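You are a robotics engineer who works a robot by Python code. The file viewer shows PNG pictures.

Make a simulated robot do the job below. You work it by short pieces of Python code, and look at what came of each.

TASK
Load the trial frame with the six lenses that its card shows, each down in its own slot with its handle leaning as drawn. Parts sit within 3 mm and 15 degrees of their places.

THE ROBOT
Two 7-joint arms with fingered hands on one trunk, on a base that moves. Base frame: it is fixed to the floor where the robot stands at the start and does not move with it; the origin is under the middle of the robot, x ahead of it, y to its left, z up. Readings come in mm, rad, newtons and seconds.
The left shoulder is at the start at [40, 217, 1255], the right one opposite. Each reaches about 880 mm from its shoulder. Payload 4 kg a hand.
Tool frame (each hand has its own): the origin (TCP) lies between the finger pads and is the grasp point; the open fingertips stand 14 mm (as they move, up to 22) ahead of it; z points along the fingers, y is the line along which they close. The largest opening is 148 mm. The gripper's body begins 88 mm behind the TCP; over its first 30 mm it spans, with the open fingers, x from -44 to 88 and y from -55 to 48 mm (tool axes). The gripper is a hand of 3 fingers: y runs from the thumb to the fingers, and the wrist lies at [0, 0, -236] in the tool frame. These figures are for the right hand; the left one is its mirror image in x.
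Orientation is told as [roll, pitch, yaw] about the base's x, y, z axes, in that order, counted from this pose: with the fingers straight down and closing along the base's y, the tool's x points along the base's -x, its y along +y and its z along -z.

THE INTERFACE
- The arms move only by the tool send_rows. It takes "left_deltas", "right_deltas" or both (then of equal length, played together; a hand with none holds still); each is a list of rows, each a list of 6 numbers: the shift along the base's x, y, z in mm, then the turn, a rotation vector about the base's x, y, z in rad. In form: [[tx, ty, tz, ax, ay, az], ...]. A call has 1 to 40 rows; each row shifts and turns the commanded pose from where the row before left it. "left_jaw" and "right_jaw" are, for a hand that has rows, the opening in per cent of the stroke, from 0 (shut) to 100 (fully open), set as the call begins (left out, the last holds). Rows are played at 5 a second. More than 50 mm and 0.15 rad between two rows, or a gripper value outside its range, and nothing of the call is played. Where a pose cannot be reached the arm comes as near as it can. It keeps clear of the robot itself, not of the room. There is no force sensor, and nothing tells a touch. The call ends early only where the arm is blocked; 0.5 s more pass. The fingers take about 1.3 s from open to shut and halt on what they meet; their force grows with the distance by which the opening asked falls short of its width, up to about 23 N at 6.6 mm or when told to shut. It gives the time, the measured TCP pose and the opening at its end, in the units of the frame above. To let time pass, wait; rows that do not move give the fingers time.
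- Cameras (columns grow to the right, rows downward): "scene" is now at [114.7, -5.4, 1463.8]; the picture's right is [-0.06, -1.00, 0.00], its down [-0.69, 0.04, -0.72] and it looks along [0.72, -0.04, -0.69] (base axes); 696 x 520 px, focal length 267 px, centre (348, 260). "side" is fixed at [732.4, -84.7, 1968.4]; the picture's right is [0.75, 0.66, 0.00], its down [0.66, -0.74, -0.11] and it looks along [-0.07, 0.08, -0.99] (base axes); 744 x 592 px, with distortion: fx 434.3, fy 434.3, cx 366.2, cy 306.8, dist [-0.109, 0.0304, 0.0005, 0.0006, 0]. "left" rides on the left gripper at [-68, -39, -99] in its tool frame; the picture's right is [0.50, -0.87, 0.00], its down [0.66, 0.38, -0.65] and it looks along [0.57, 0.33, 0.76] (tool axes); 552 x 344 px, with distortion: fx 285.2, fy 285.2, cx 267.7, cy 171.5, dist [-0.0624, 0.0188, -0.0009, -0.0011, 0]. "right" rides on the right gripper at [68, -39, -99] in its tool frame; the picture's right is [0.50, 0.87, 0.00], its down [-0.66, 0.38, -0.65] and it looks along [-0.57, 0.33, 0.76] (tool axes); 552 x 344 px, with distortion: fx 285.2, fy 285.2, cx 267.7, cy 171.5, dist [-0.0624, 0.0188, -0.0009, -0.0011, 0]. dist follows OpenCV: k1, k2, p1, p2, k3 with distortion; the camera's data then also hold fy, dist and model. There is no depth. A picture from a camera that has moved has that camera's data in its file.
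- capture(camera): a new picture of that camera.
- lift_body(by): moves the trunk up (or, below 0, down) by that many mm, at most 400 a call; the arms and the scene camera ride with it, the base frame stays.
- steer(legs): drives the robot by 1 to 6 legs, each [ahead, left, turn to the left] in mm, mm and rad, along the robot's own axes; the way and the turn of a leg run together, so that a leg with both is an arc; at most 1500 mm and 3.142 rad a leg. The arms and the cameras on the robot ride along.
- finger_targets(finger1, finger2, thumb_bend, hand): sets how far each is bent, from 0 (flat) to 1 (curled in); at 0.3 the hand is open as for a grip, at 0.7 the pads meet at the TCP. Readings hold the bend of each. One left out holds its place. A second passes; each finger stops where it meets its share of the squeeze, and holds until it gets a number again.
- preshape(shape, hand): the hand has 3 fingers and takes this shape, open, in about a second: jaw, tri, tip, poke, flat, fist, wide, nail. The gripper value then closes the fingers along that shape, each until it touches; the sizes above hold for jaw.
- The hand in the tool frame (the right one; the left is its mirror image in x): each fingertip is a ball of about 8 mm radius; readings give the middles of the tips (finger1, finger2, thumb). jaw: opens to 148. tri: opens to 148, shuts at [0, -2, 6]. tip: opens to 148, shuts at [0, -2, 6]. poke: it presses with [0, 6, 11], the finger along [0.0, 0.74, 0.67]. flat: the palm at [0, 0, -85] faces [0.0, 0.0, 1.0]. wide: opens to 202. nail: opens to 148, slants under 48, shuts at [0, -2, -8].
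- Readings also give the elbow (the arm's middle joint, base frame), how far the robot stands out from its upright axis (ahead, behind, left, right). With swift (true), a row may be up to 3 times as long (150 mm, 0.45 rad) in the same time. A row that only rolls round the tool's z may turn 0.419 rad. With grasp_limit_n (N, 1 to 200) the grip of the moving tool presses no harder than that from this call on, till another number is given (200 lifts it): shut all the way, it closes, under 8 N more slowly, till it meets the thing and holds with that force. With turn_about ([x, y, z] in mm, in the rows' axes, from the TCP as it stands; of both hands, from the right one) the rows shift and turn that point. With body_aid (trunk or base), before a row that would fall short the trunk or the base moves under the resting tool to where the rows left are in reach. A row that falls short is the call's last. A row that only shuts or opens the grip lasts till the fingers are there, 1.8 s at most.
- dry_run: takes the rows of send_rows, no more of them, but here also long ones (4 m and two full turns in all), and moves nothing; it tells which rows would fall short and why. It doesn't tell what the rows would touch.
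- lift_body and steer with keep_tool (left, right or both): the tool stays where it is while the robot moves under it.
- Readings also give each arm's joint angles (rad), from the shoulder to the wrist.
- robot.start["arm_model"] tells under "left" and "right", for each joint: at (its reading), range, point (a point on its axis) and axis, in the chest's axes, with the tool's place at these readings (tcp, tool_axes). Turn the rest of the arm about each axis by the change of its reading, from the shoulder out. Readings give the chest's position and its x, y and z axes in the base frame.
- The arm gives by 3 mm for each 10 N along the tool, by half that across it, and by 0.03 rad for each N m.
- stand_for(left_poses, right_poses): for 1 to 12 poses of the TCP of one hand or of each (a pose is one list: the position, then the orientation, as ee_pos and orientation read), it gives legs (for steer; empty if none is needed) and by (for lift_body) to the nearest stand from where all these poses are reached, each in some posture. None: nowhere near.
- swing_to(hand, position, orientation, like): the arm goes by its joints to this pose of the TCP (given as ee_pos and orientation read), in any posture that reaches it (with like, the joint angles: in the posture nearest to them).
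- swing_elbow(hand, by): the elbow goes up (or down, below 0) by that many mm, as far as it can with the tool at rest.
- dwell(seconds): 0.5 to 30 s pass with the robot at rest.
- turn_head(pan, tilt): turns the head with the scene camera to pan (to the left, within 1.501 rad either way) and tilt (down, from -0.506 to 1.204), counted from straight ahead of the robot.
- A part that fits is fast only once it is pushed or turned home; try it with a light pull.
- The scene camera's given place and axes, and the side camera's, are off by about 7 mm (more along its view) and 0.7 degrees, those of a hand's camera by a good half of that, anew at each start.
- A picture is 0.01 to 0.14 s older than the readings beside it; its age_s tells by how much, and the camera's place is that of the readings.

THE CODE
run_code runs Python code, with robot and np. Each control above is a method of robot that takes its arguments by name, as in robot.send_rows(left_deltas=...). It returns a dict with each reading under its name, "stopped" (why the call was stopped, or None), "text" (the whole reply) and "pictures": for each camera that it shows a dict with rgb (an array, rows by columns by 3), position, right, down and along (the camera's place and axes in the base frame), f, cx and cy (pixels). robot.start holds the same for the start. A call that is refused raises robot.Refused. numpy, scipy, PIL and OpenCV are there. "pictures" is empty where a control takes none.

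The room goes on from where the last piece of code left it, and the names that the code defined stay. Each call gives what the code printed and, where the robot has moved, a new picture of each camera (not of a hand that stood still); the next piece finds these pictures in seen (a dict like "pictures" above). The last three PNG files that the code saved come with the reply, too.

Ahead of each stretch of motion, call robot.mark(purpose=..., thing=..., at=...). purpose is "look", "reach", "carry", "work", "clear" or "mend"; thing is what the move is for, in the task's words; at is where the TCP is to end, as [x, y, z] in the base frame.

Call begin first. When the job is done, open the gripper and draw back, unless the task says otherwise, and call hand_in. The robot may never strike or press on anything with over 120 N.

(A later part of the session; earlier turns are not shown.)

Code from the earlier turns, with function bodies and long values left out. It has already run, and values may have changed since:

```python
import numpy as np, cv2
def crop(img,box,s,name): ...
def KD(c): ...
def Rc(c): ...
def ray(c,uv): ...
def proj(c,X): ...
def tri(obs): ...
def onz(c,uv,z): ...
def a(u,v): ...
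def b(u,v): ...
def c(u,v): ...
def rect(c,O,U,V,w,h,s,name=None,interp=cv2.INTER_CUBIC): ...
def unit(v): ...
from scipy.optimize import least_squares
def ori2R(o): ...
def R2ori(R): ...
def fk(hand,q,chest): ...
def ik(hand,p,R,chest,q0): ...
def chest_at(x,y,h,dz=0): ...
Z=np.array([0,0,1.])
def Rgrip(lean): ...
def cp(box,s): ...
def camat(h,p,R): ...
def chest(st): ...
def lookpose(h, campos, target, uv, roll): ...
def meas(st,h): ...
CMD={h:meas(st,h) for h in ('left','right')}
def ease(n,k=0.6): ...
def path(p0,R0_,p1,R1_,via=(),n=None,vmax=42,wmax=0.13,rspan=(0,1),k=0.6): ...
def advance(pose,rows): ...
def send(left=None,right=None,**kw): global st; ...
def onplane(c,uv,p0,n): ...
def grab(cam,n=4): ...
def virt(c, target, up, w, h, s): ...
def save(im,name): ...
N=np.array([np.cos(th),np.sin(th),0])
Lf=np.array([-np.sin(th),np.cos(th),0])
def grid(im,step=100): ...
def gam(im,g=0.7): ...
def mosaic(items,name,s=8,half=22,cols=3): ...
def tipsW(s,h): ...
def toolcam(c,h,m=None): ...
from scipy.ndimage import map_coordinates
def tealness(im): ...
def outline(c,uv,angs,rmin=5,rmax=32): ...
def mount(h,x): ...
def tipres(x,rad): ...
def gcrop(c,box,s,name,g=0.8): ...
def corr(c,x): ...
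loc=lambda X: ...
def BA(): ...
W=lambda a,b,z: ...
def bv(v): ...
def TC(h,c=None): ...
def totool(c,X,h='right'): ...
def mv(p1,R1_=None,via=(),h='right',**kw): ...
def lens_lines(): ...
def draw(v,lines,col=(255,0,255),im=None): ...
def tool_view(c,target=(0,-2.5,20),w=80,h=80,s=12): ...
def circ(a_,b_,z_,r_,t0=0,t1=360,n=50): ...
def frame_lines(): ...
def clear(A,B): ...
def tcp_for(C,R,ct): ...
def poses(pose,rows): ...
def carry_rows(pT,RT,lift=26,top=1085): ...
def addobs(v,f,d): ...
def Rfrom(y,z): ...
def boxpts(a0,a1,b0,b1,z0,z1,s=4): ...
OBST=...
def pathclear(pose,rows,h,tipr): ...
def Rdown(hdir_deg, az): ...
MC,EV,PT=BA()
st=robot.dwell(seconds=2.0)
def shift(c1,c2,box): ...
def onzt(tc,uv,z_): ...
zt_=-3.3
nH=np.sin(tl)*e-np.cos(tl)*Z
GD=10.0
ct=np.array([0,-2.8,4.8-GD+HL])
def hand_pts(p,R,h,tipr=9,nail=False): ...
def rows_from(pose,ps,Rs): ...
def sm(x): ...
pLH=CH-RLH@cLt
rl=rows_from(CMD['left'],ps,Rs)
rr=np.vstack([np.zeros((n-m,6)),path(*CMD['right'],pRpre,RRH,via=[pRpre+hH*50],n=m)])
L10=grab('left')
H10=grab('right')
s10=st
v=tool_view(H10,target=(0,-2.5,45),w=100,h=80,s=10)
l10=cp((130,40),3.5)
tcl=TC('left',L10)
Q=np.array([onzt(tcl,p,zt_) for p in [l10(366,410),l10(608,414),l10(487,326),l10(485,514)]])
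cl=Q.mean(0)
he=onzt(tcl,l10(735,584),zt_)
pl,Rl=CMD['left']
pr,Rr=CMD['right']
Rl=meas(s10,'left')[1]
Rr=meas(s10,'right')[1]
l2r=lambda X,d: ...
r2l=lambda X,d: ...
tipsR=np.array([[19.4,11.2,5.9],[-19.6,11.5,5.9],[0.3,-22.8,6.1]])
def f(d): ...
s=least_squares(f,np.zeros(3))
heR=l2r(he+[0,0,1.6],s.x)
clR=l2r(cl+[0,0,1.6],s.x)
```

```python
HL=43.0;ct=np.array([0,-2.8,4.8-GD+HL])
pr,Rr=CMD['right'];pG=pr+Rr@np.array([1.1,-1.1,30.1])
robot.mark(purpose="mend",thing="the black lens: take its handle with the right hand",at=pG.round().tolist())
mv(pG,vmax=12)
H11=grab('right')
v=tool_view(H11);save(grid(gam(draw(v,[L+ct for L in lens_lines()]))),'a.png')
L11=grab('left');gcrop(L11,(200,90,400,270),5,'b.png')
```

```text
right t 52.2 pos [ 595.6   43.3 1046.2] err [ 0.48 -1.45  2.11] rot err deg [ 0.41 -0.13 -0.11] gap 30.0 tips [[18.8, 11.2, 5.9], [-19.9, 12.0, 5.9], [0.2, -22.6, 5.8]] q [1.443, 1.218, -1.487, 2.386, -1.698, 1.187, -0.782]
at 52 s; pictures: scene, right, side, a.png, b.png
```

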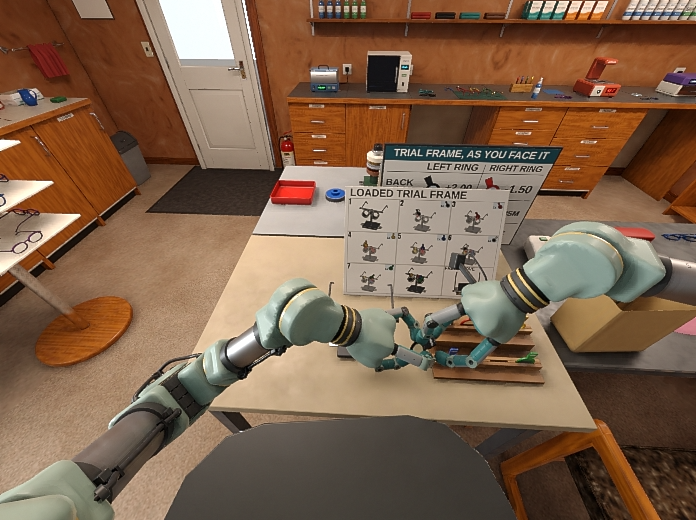

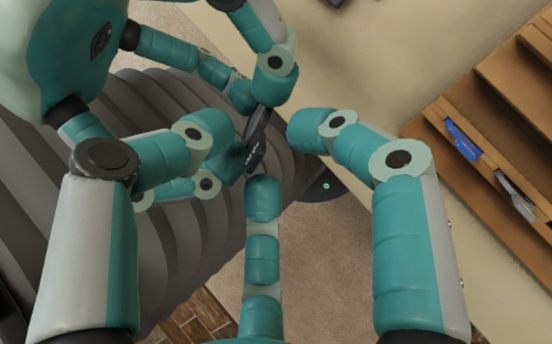

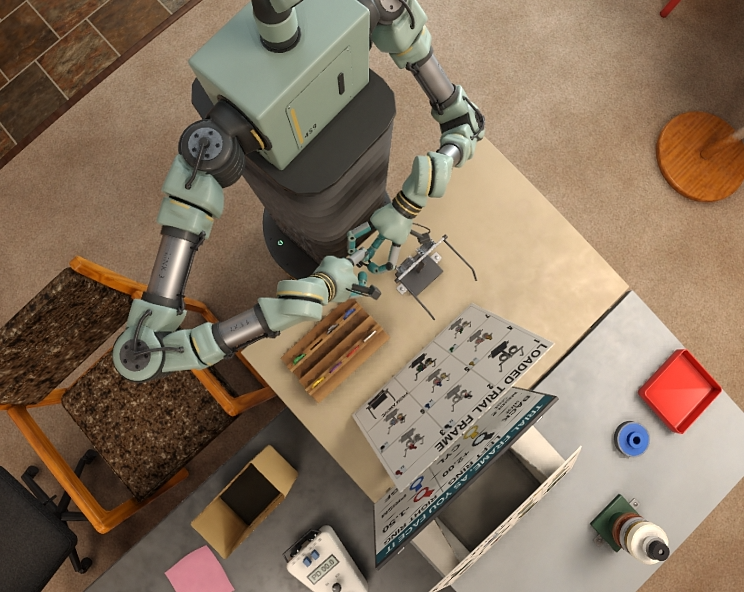

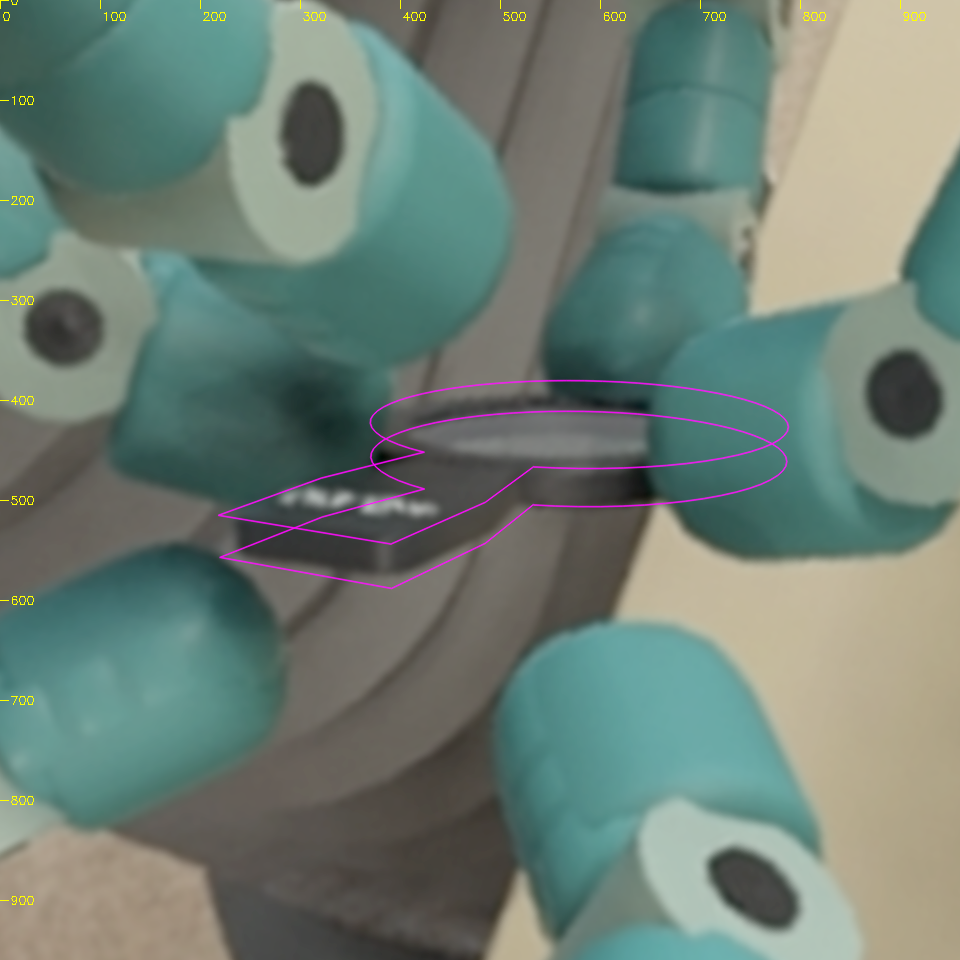

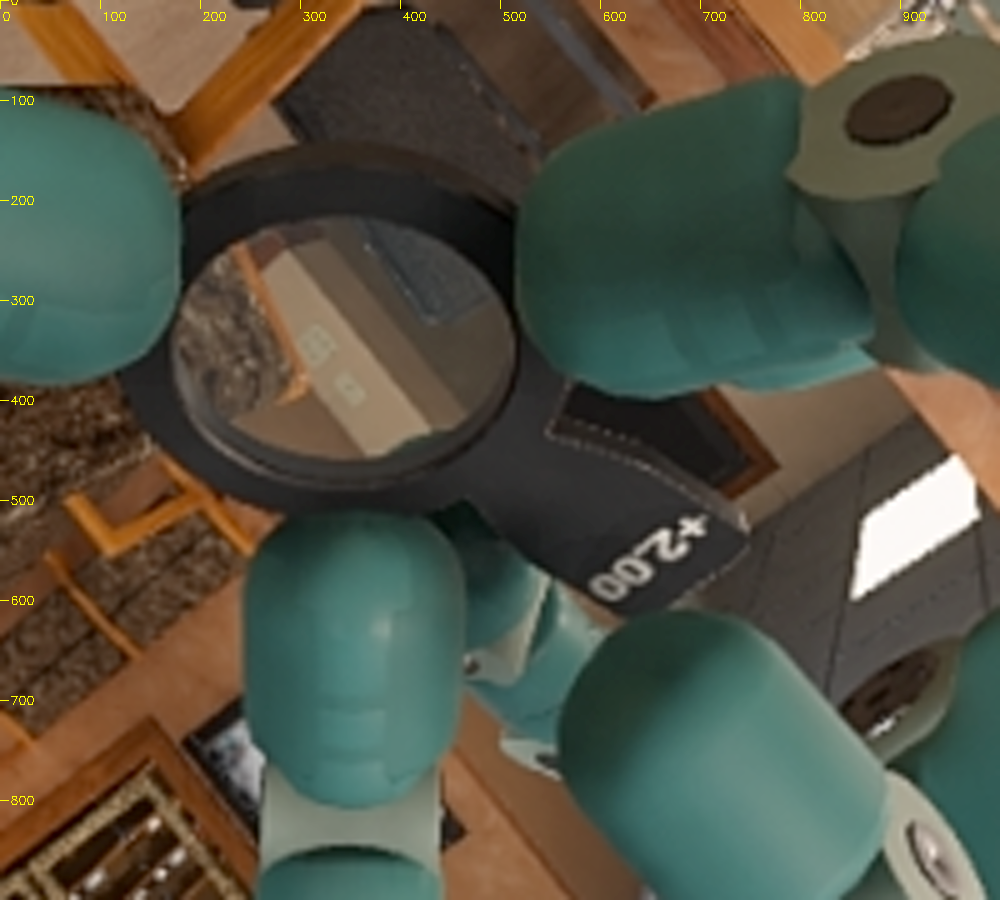

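```python
send(right=np.zeros((1,6)),right_jaw=0,grasp_limit_n=6)
print(st['right_bend'],st['left_finger_gap'],st['left_fingertips'])
H12=grab('right')
v=tool_view(H12);save(grid(gam(draw(v,[L+ct for L in lens_lines()]))),'a.png')
L12=grab('left');gcrop(L12,(200,90,400,270),5,'b.png')
```

```text
right t 54.1 pos [ 597.6   44.1 1044.5] err [ 2.48 -0.65  0.41] rot err deg [ 0.41 -0.13 -0.11] gap 3.1 tips [[5.9, 4.0, 5.9], [-7.0, 4.2, 5.5], [0.3, -10.8, 5.9]] q [1.443, 1.218, -1.487, 2.384, -1.7, 1.185, -0.782]
[0.7, 0.7, 0.69] 32.6 [[-20.9, 10.6, -9.5], [20.6, 10.7, -9.2], [0.3, -24.2, -8.6]]
at 54 s; pictures: scene, right, side, a.png, b.png
```

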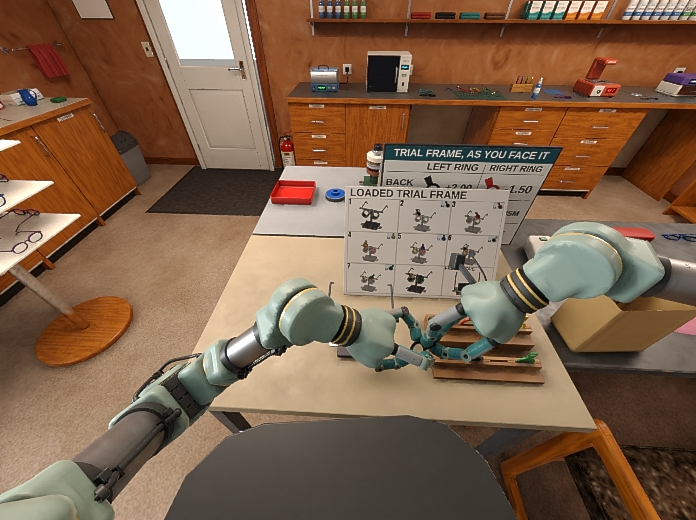

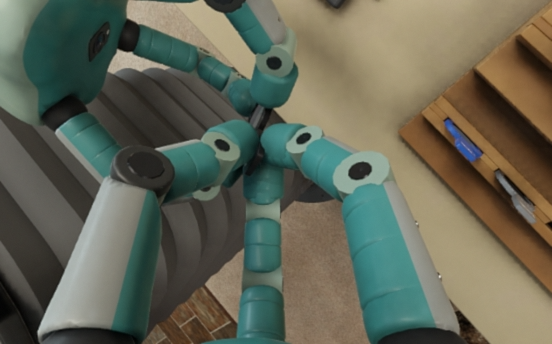

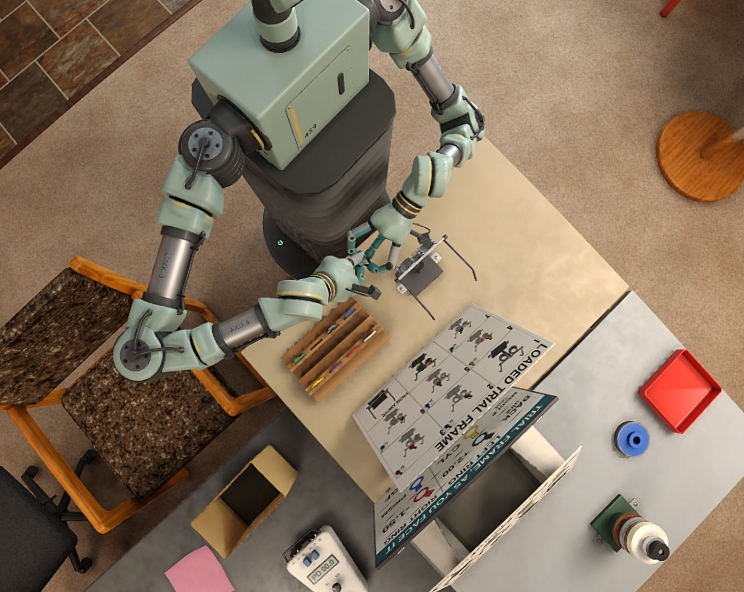

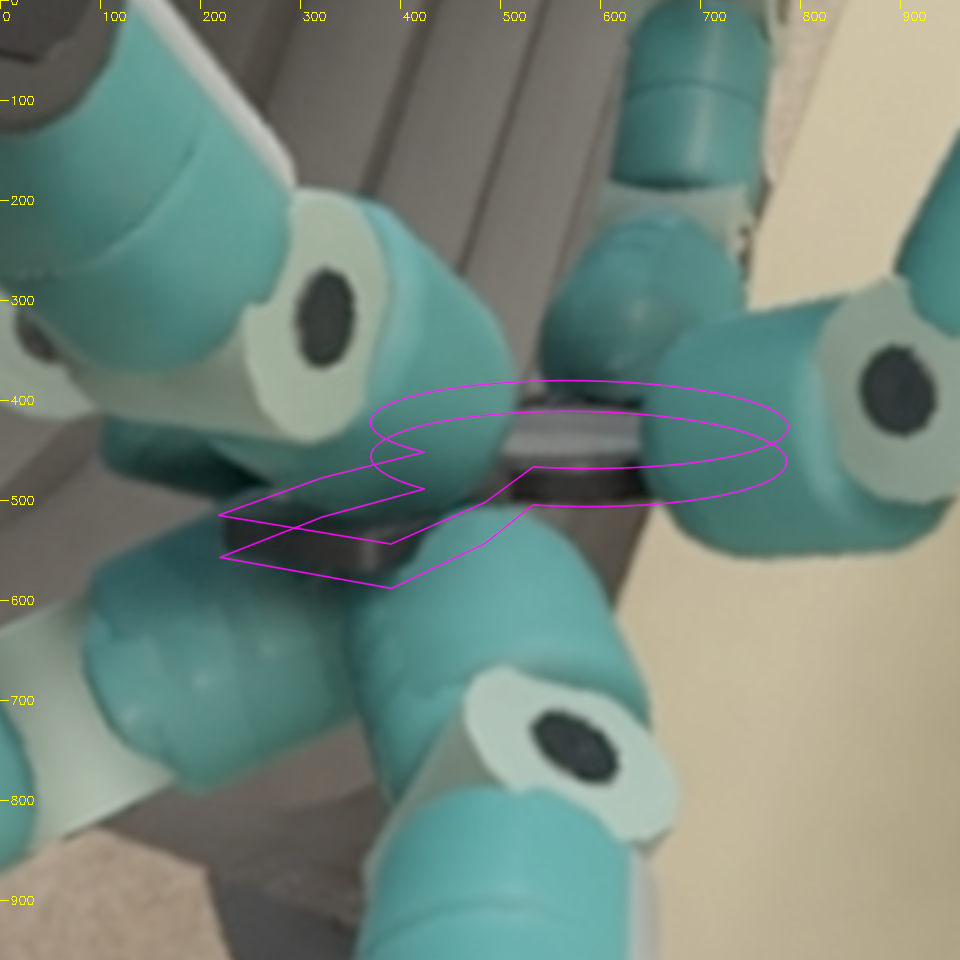

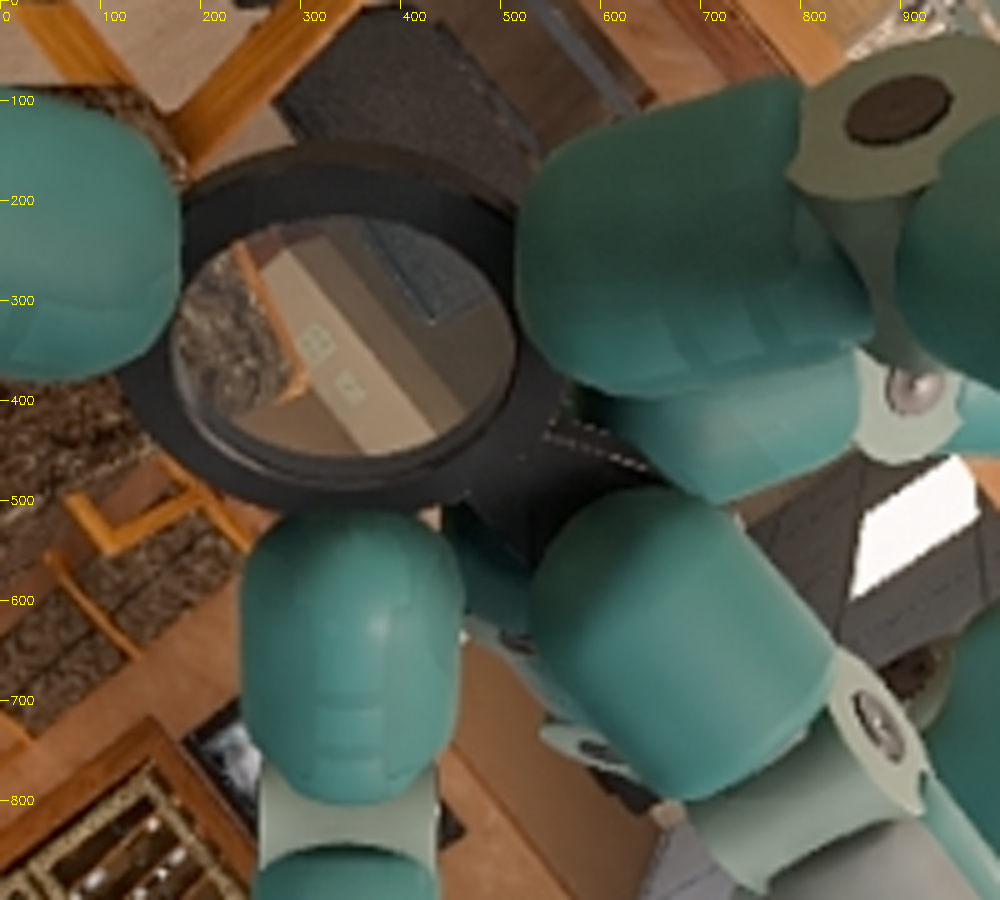

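```python
robot.mark(purpose="mend",thing="the black lens: left hand lets go",at=CMD['left'][0].round().tolist())
send(left=np.zeros((1,6)),left_jaw=32)
H13=grab('right');L13=grab('left');t13=st['t']
st=robot.dwell(seconds=1.0)
H14=grab('right');L14=grab('left');print(t13,st['t'],st['right_finger_gap'],st['right_fingertips'])
for n,bx in dict(ring=(222,116,300,190),thumb=(312,190,365,245)).items(): print(n,shift(L13,L14,bx))
ims=[gam(draw(tool_view(H,h=45),[L+ct for L in lens_lines()])) for H in (H13,H14)];save(grid(np.vstack(ims)),'a.png')
save(np.hstack([cv2.resize(L_['rgb'][100:260,205:385],None,fx=3.5,fy=3.5,interpolation=cv2.INTER_CUBIC) for L_ in (L13,L14)]),'b.png')
```

```text
left t 55.3 pos [ 594.1   66.6 1013.1] err [ 0.31  0.51 -0.57] rot err deg [-0.06  0.2  -0.01] gap 48.4 tips [[-27.1, 14.7, -7.7], [26.8, 15.4, -8.9], [-0.3, -32.2, -8.9]] q [0.693, 0.213, -0.949, 2.189, -2.564, 1.541, 0.663]
55.3 56.3 2.3 [[6.3, 4.3, 6.6], [-7.1, 4.7, 5.7], [0.3, -10.8, 5.9]]
ring (array([-0.35,  0.06]), 0.985)
thumb (array([-0.42, -0.24]), 0.996)
at 56 s; pictures: scene, left, side, a.png, b.png
```

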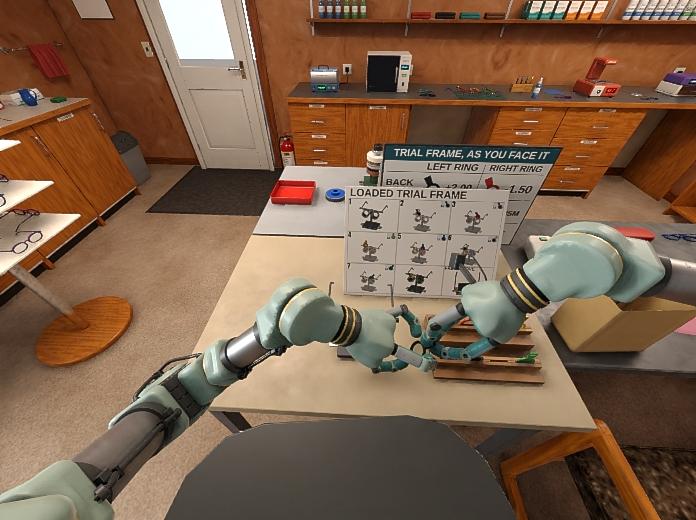

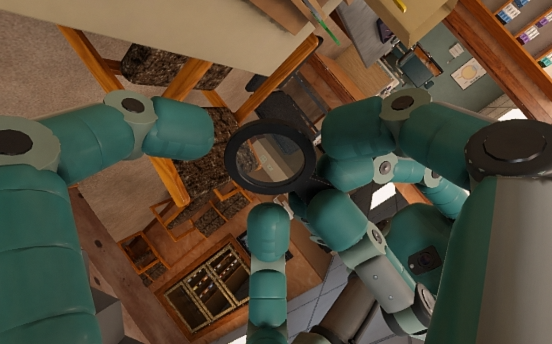

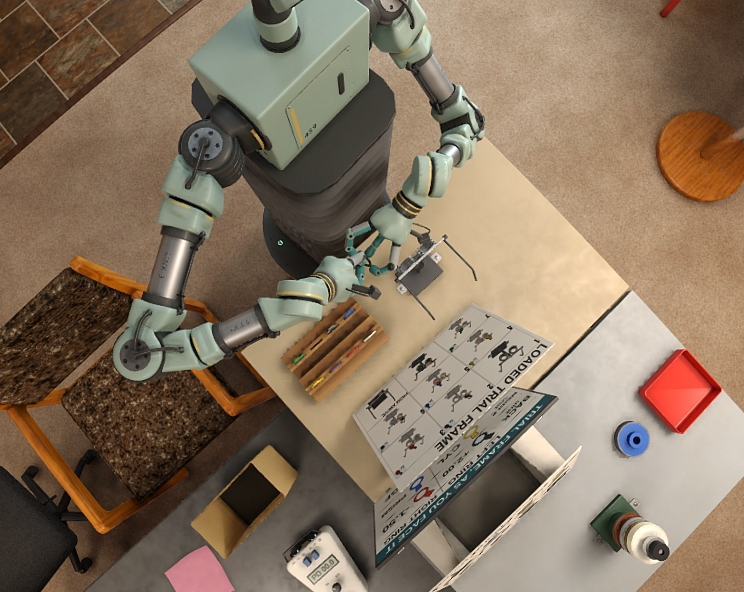

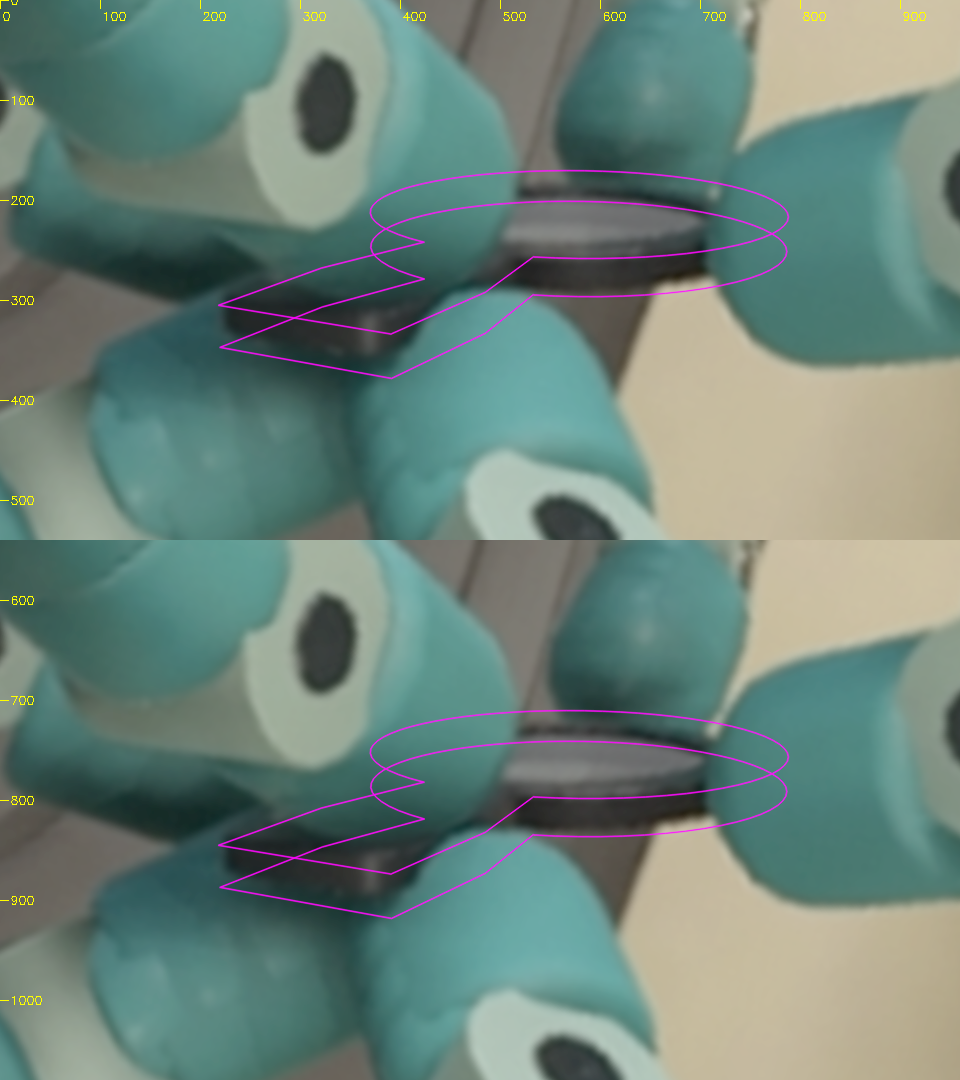

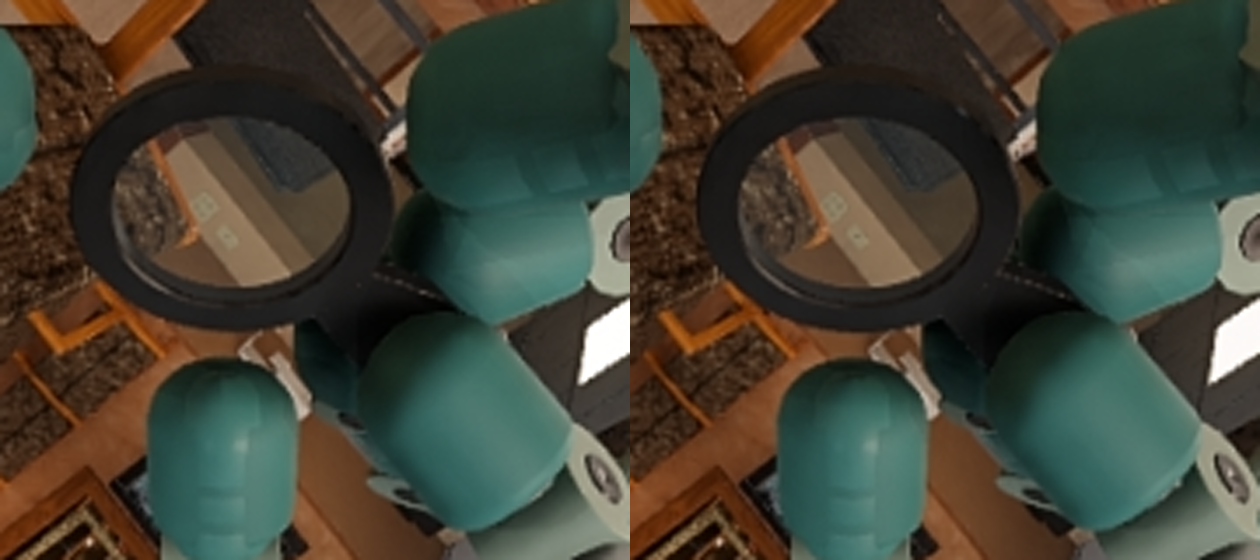

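```python
FR=dict(bL=272.0,bR=206.6,z=965.2,aback=656.0,pitch=6.65)
ct=np.array([0,-2.8,39.0])
R30=Rgrip(np.radians(30))
pf=tcp_for(W(654,272,966),R30,ct)
for dist in (230,240,250,260):
    cpos=W(654,272,965)+dist*(np.cos(np.radians(25))*Lf+np.sin(np.radians(25))*Z)
    p,R=lookpose('left',cpos,W(655,262,975),(268,58),np.radians(-90))
    print(dist,loc(p),[round(clear(hand_pts(pf+[0,0,dz],R30,'right',16),hand_pts(p,R,'left',tr,True))) for dz in (0,30,60) for tr in (32,12)],round(clear(hand_pts(p,R,'left',32,True),OBST)))
```

```text
230 [ 611.48  368.62 1017.52] [-14, -3, -5, 5, 6, 16] 70
240 [ 611.46  377.8  1021.49] [-10, 3, 2, 12, 12, 22] 79
250 [ 611.44  386.96 1025.48] [-5, 10, 9, 19, 19, 29] 88
260 [ 611.43  396.12 1029.49] [2, 15, 16, 26, 27, 36] 97
at 56 s; pictures: none, as the robot has not moved
```

```python
def lens_path(pose,ct,C1,R1_,via=(),**kw):
    p,R=pose;rows=path(p+R@ct,R,C1,R1_,via=via,**kw)
    P_=poses((p+R@ct,R),rows);return rows_from(pose,[c_-R_@ct for c_,R_ in P_],[R_ for c_,R_ in P_])
cpos=W(654,272,965)+256*(np.cos(np.radians(25))*Lf+np.sin(np.radians(25))*Z)
pB3,RB3=lookpose('left',cpos,W(655,262,975),(268,58),np.radians(-90))
p0,Rl=CMD['left']
r1=path(p0,Rl,p0-nH*42,Rl,n=3,k=0.2);pose1=advance(CMD['left'],r1)
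rl=path(*pose1,pB3,RB3,via=[W(585,260,1075)],n=11)
rr=lens_path(CMD['right'],ct,W(652,272,1021),R30,via=[W(590,150,1045),W(645,230,1045)],wmax=0.115,vmax=25,k=0.5)
rr=np.vstack([np.zeros((1,6)),rr]);rl=np.vstack([rl,np.zeros((len(rr)-len(rl),6))])
print(len(rr),np.linalg.norm(rr[:,:3],axis=1).max(),np.linalg.norm(rl[:,:3],axis=1).max(),np.linalg.norm(rl[:,3:],axis=1).max())
cl_=[round(clear(hand_pts(p,R,'left',32,True),OBST)) for p,R in poses(CMD['left'],np.vstack([r1,rl]))];print(cl_)
cr_=[round(clear(np.vstack([hand_pts(p,R,'right',9),[*(p+R@ct),19]]),OBST)) for p,R in poses(CMD['right'],rr)];print(cr_)
cb_=[round(clear(hand_pts(*A,'left',20,True),hand_pts(*B,'right',9))) for A,B in zip(poses(pose1,rl),poses(CMD['right'],rr))];print(cb_)
d=robot.dry_run(left_deltas=np.vstack([r1,rl]).tolist(),right_deltas=np.vstack([r1*0,rr]).tolist())['text'];print(d)
if 'every row is in reach' in d and min(cl_)>12 and min(cr_)>8 and min(cb_)>15:
    robot.mark(purpose="clear",thing="the black lens: left hand draws back",at=pose1[0].round().tolist())
    send(left=r1)
    robot.mark(purpose="carry",thing="the black +2.00 lens to the left ring's back slot",at=advance(CMD['right'],rr)[0].round().tolist())
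    send(left=rl,right=rr,left_jaw=4)
    H15=grab('right');L15=grab('left');s15=st
    v=tool_view(H15,target=(0,-2.5,50),w=100,h=80,s=10);save(grid(gam(draw(v,[L+ct for L in lens_lines()]))),'a.png')
    v=virt(corr(L15,MC['left']),W(655,271,1000),Z,70,120,10);save(grid(gam(draw(v,frame_lines()))),'b.png')
```

```text
23 12.096700604237899 28.24606398873045 0.0954006967068056
[22, 31, 38, 44, 50, 61, 66, 62, 57, 59, 66, 75, 86, 93, 93, 93, 93, 93, 93, 93, 93, 93, 93, 93, 93, 93]
[63, 62, 62, 60, 59, 57, 55, 52, 50, 47, 44, 41, 38, 35, 32, 29, 26, 23, 21, 18, 15, 13, 11]
[40, 52, 69, 87, 108, 129, 145, 159, 169, 173, 172, 161, 150, 139, 130, 115, 99, 84, 70, 57, 46, 37, 30]
every row is in reach
left fingertips at the last pose, as now bent (base frame): [[666.0, 342.0, 1007.0], [619.0, 323.0, 1028.0], [665.0, 322.0, 1059.0]]
right fingertips at the last pose, as now bent (base frame): [[674.0, 207.0, 1054.0], [675.0, 218.0, 1048.0], [689.0, 210.0, 1051.0]]
left t 57.4 pos [ 594.7  102.2 1038.1] err [-0.04  1.72  0.34] rot err deg [-0.18  0.23  0.21] gap 48.4 tips [[-27.3, 15.1, -7.6], [27.6, 14.5, -9.1], [-0.3, -32.2, -8.9]] q [0.726, 0.29, -0.881, 2.269, -2.485, 1.587, 0.675]
left t 63.4 pos [ 652.8  320.9 1027.9] err [0.37 1.19 0.02] rot err deg [-0.08  0.25  0.25] gap 5.3 tips [[-8.1, 6.5, -7.7], [9.7, 5.4, -8.7], [-1.0, -11.0, -8.7]] q [0.295, 0.915, -0.433, 2.257, -1.759, 0.983, -0.492]
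right t 63.4 pos [ 678.2  214.9 1057.2] err [-0.16 -0.18  2.43] rot err deg [-0.   -0.3   0.18] gap 1.8 tips [[6.3, 4.3, 6.6], [-7.1, 4.7, 5.7], [0.3, -10.8, 5.9]] q [1.817, -0.094, -1.845, 1.529, -2.096, 2.279, 0.833]
at 63 s; pictures: scene, right, left, side, a.png, b.png
```

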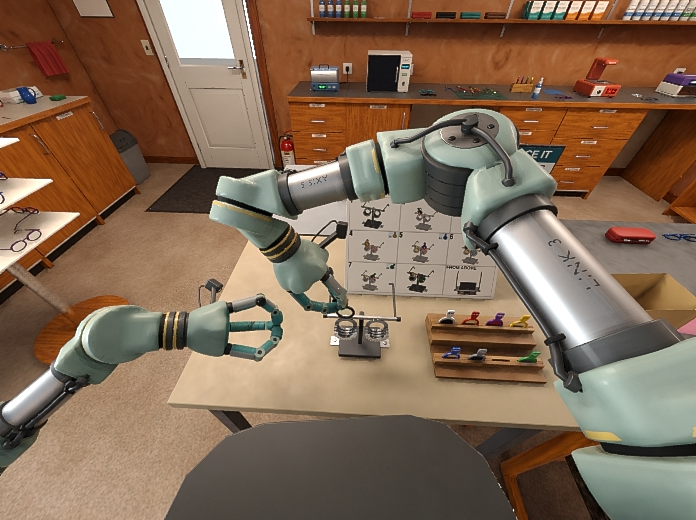

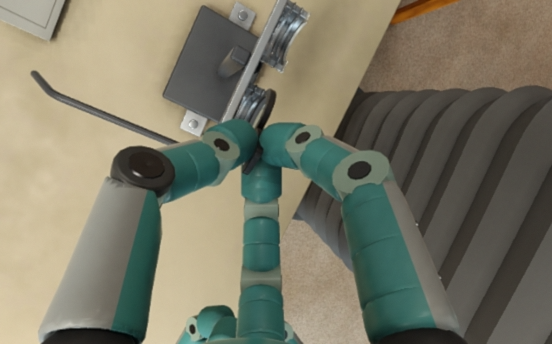

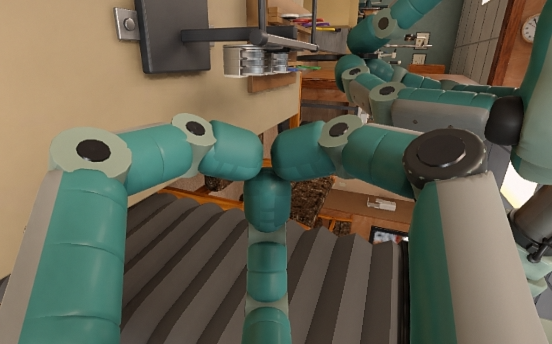

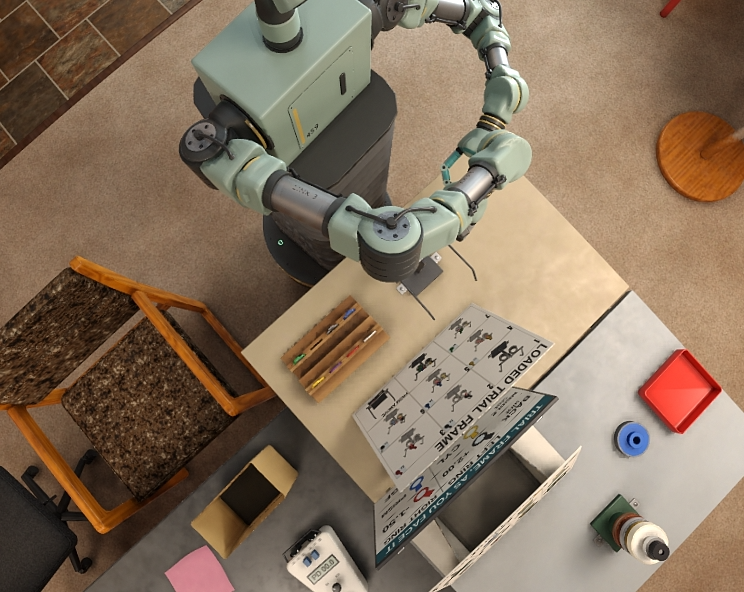

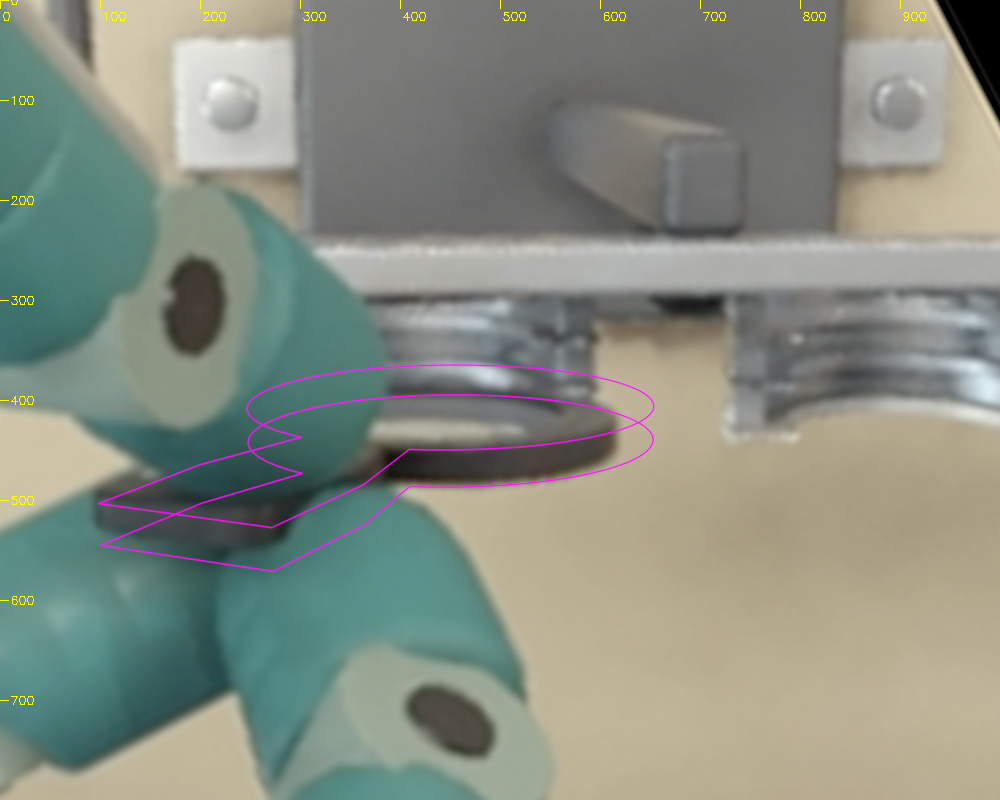

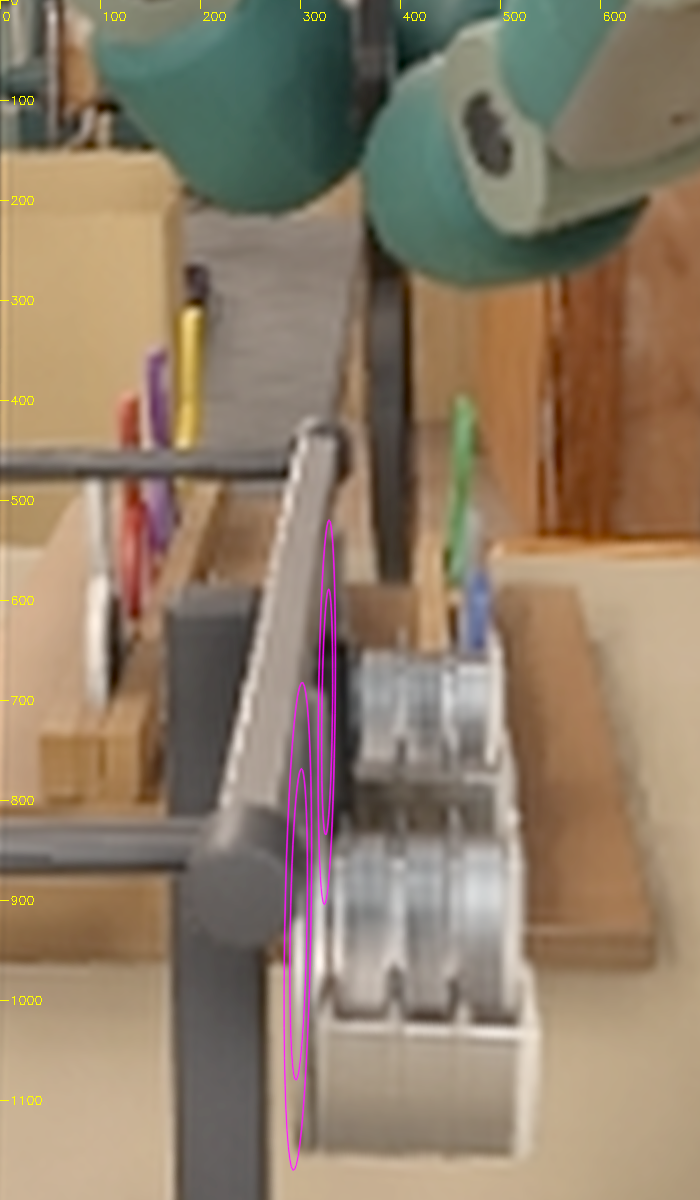

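```python
def reg_by_ecc(cref,cnew,names,half=9,h='left',guess=None):
    # carry known points over from a registered picture by patch matching, then fit the camera pose
    g=lambda c:cv2.GaussianBlur(cv2.cvtColor(c['rgb'],cv2.COLOR_RGB2GRAY).astype(np.float32),(0,0),0.6)
    G0,G1=g(cref),g(cnew);c0_=guess or corr(cnew,MC[h]);obs={}
    for k in names:
        X=PT[k];u0=proj(cref,X);u1=proj(c0_,X)
        if min(u0)<half+1 or min(u1)<half+4: continue
        T=cv2.getRectSubPix(G0,(2*half+1,2*half+1),tuple(map(float,u0)))
        Wm=np.array([[1,0,u1[0]-half],[0,1,u1[1]-half]],np.float32)
        try: cc,Wm=cv2.findTransformECC(T,G1,Wm,cv2.MOTION_TRANSLATION,(3,100,1e-6),None,1)
        except Exception: continue
        if cc>0.85: obs[k]=Wm[:,2]+half
    def f(x): return np.r_[np.concatenate([proj(corr(c0_,x),PT[k])-uv for k,uv in obs.items()])/0.25,x[:3]/1.5,x[3:]/0.003]
    s=least_squares(f,np.zeros(6),loss='soft_l1');
    print('reg',len(obs),'dx',s.x[:3],'deg',np.degrees(s.x[3:]),'rms px',round(np.sqrt(np.mean(s.fun[:-6]**2))*0.25,2))
    return corr(c0_,s.x)
FPTS=['screwL','baseFR','baseFL','barL','barR','Lmid_l','Lmid_r','Rmid_r','post','rackFL']
cL15=reg_by_ecc(bv('L4'),L15,FPTS);print(loc(cL15['position']))
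cH15=reg_by_ecc(bv('H4'),H15,['screwR','screwL','post','Rmid_r','Rmid_l','barR'],h='right')
def az_view(c,b_,a0=675,z0=1075,w=45,h=140,s=9):
    return rect(c,W(a0,b_,z0),-N,-Z,w,h,s,interp=cv2.INTER_LANCZOS4)
def az_fig(c,bs,a0=675,z0=1075,w=45,h=140,s=8):
    ims=[]
    for b_ in bs:
        im=gam(az_view(c,b_,a0,z0,w,h,s),0.8).copy()
        for k in range(4):
            x=(a0-(FR['aback']+FR['pitch']*(0.5-k)))*s
            for y in range(0,im.shape[0],12): cv2.line(im,(int(round(x*16)),y*16),(int(round(x*16)),(y+3)*16),(255,0,255),1,cv2.LINE_AA,4)
        for z_ in range(int(z0//10*10),int(z0-h),-10):
            y=int((z0-z_)*s);cv2.line(im,(0,y),(8,y),(255,255,0),1);cv2.putText(im,str(z_),(10,y+4),0,0.4,(255,255,0),1)
        cv2.putText(im,'b=%d'%b_,(im.shape[1]-60,14),0,0.45,(255,255,0),1);ims.append(im)
    return np.hstack(ims)
save(az_fig(cL15,[293,272,251]),'a.png')
def prof(c,b_,z_,a0=668,a1=636,dz=1.0):
    aa=np.arange(a0,a1,-0.1);G=cv2.cvtColor(c['rgb'],cv2.COLOR_RGB2GRAY).astype(float);out=0
    for zz in np.linspace(z_-dz,z_+dz,5):
        q=proj(c,aa[:,None]*N+b_*Lf+zz*Z);out=out+map_coordinates(G,[q[:,1],q[:,0]],order=3)/5
    return aa,out
def plot(curves,name):
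    im=np.full((160*len(curves),1000,3),255,np.uint8)
    for i,(lab,aa,y) in enumerate(curves):
        X=(aa[0]-aa)/(aa[0]-aa[-1])*999;Y=160*i+150-(y-y.min())/np.ptp(y)*130
        for a_ in range(int(aa[-1])+1,int(aa[0])+1):
            x=int((aa[0]-a_)/(aa[0]-aa[-1])*999);cv2.line(im,(x,160*i),(x,160*i+159),(225,225,225),1)
            if a_%2==0: cv2.putText(im,str(a_),(x-12,160*i+158),0,0.35,(0,0,0),1)
        cv2.polylines(im,[np.c_[X,Y].astype(np.int32)],False,(200,0,0),1,cv2.LINE_AA);cv2.putText(im,lab,(5,160*i+14),0,0.5,(0,0,200),1)
    save(im,name)
plot([('%d %d'%(b_,z_),*prof(cL15,b_,z_,dz=dz)) for b_,z_,dz in [(294,964.5,.4),(291,967.5,.5),(250.5,968,.5),(253,957,3),(227.5,967.5,.5),(187,957,3)]],'b.png')
```

```text
reg 9 dx [-0.98 -1.22 -1.67] deg [ 0.03 -0.05  0.01] rms px 0.22
[ 648.79  496.45 1067.65]
reg 2 dx [ 0.09 -4.18  0.25] deg [-0.04 -0.15  0.06] rms px 0.09
at 63 s; pictures: a.png, b.png
```

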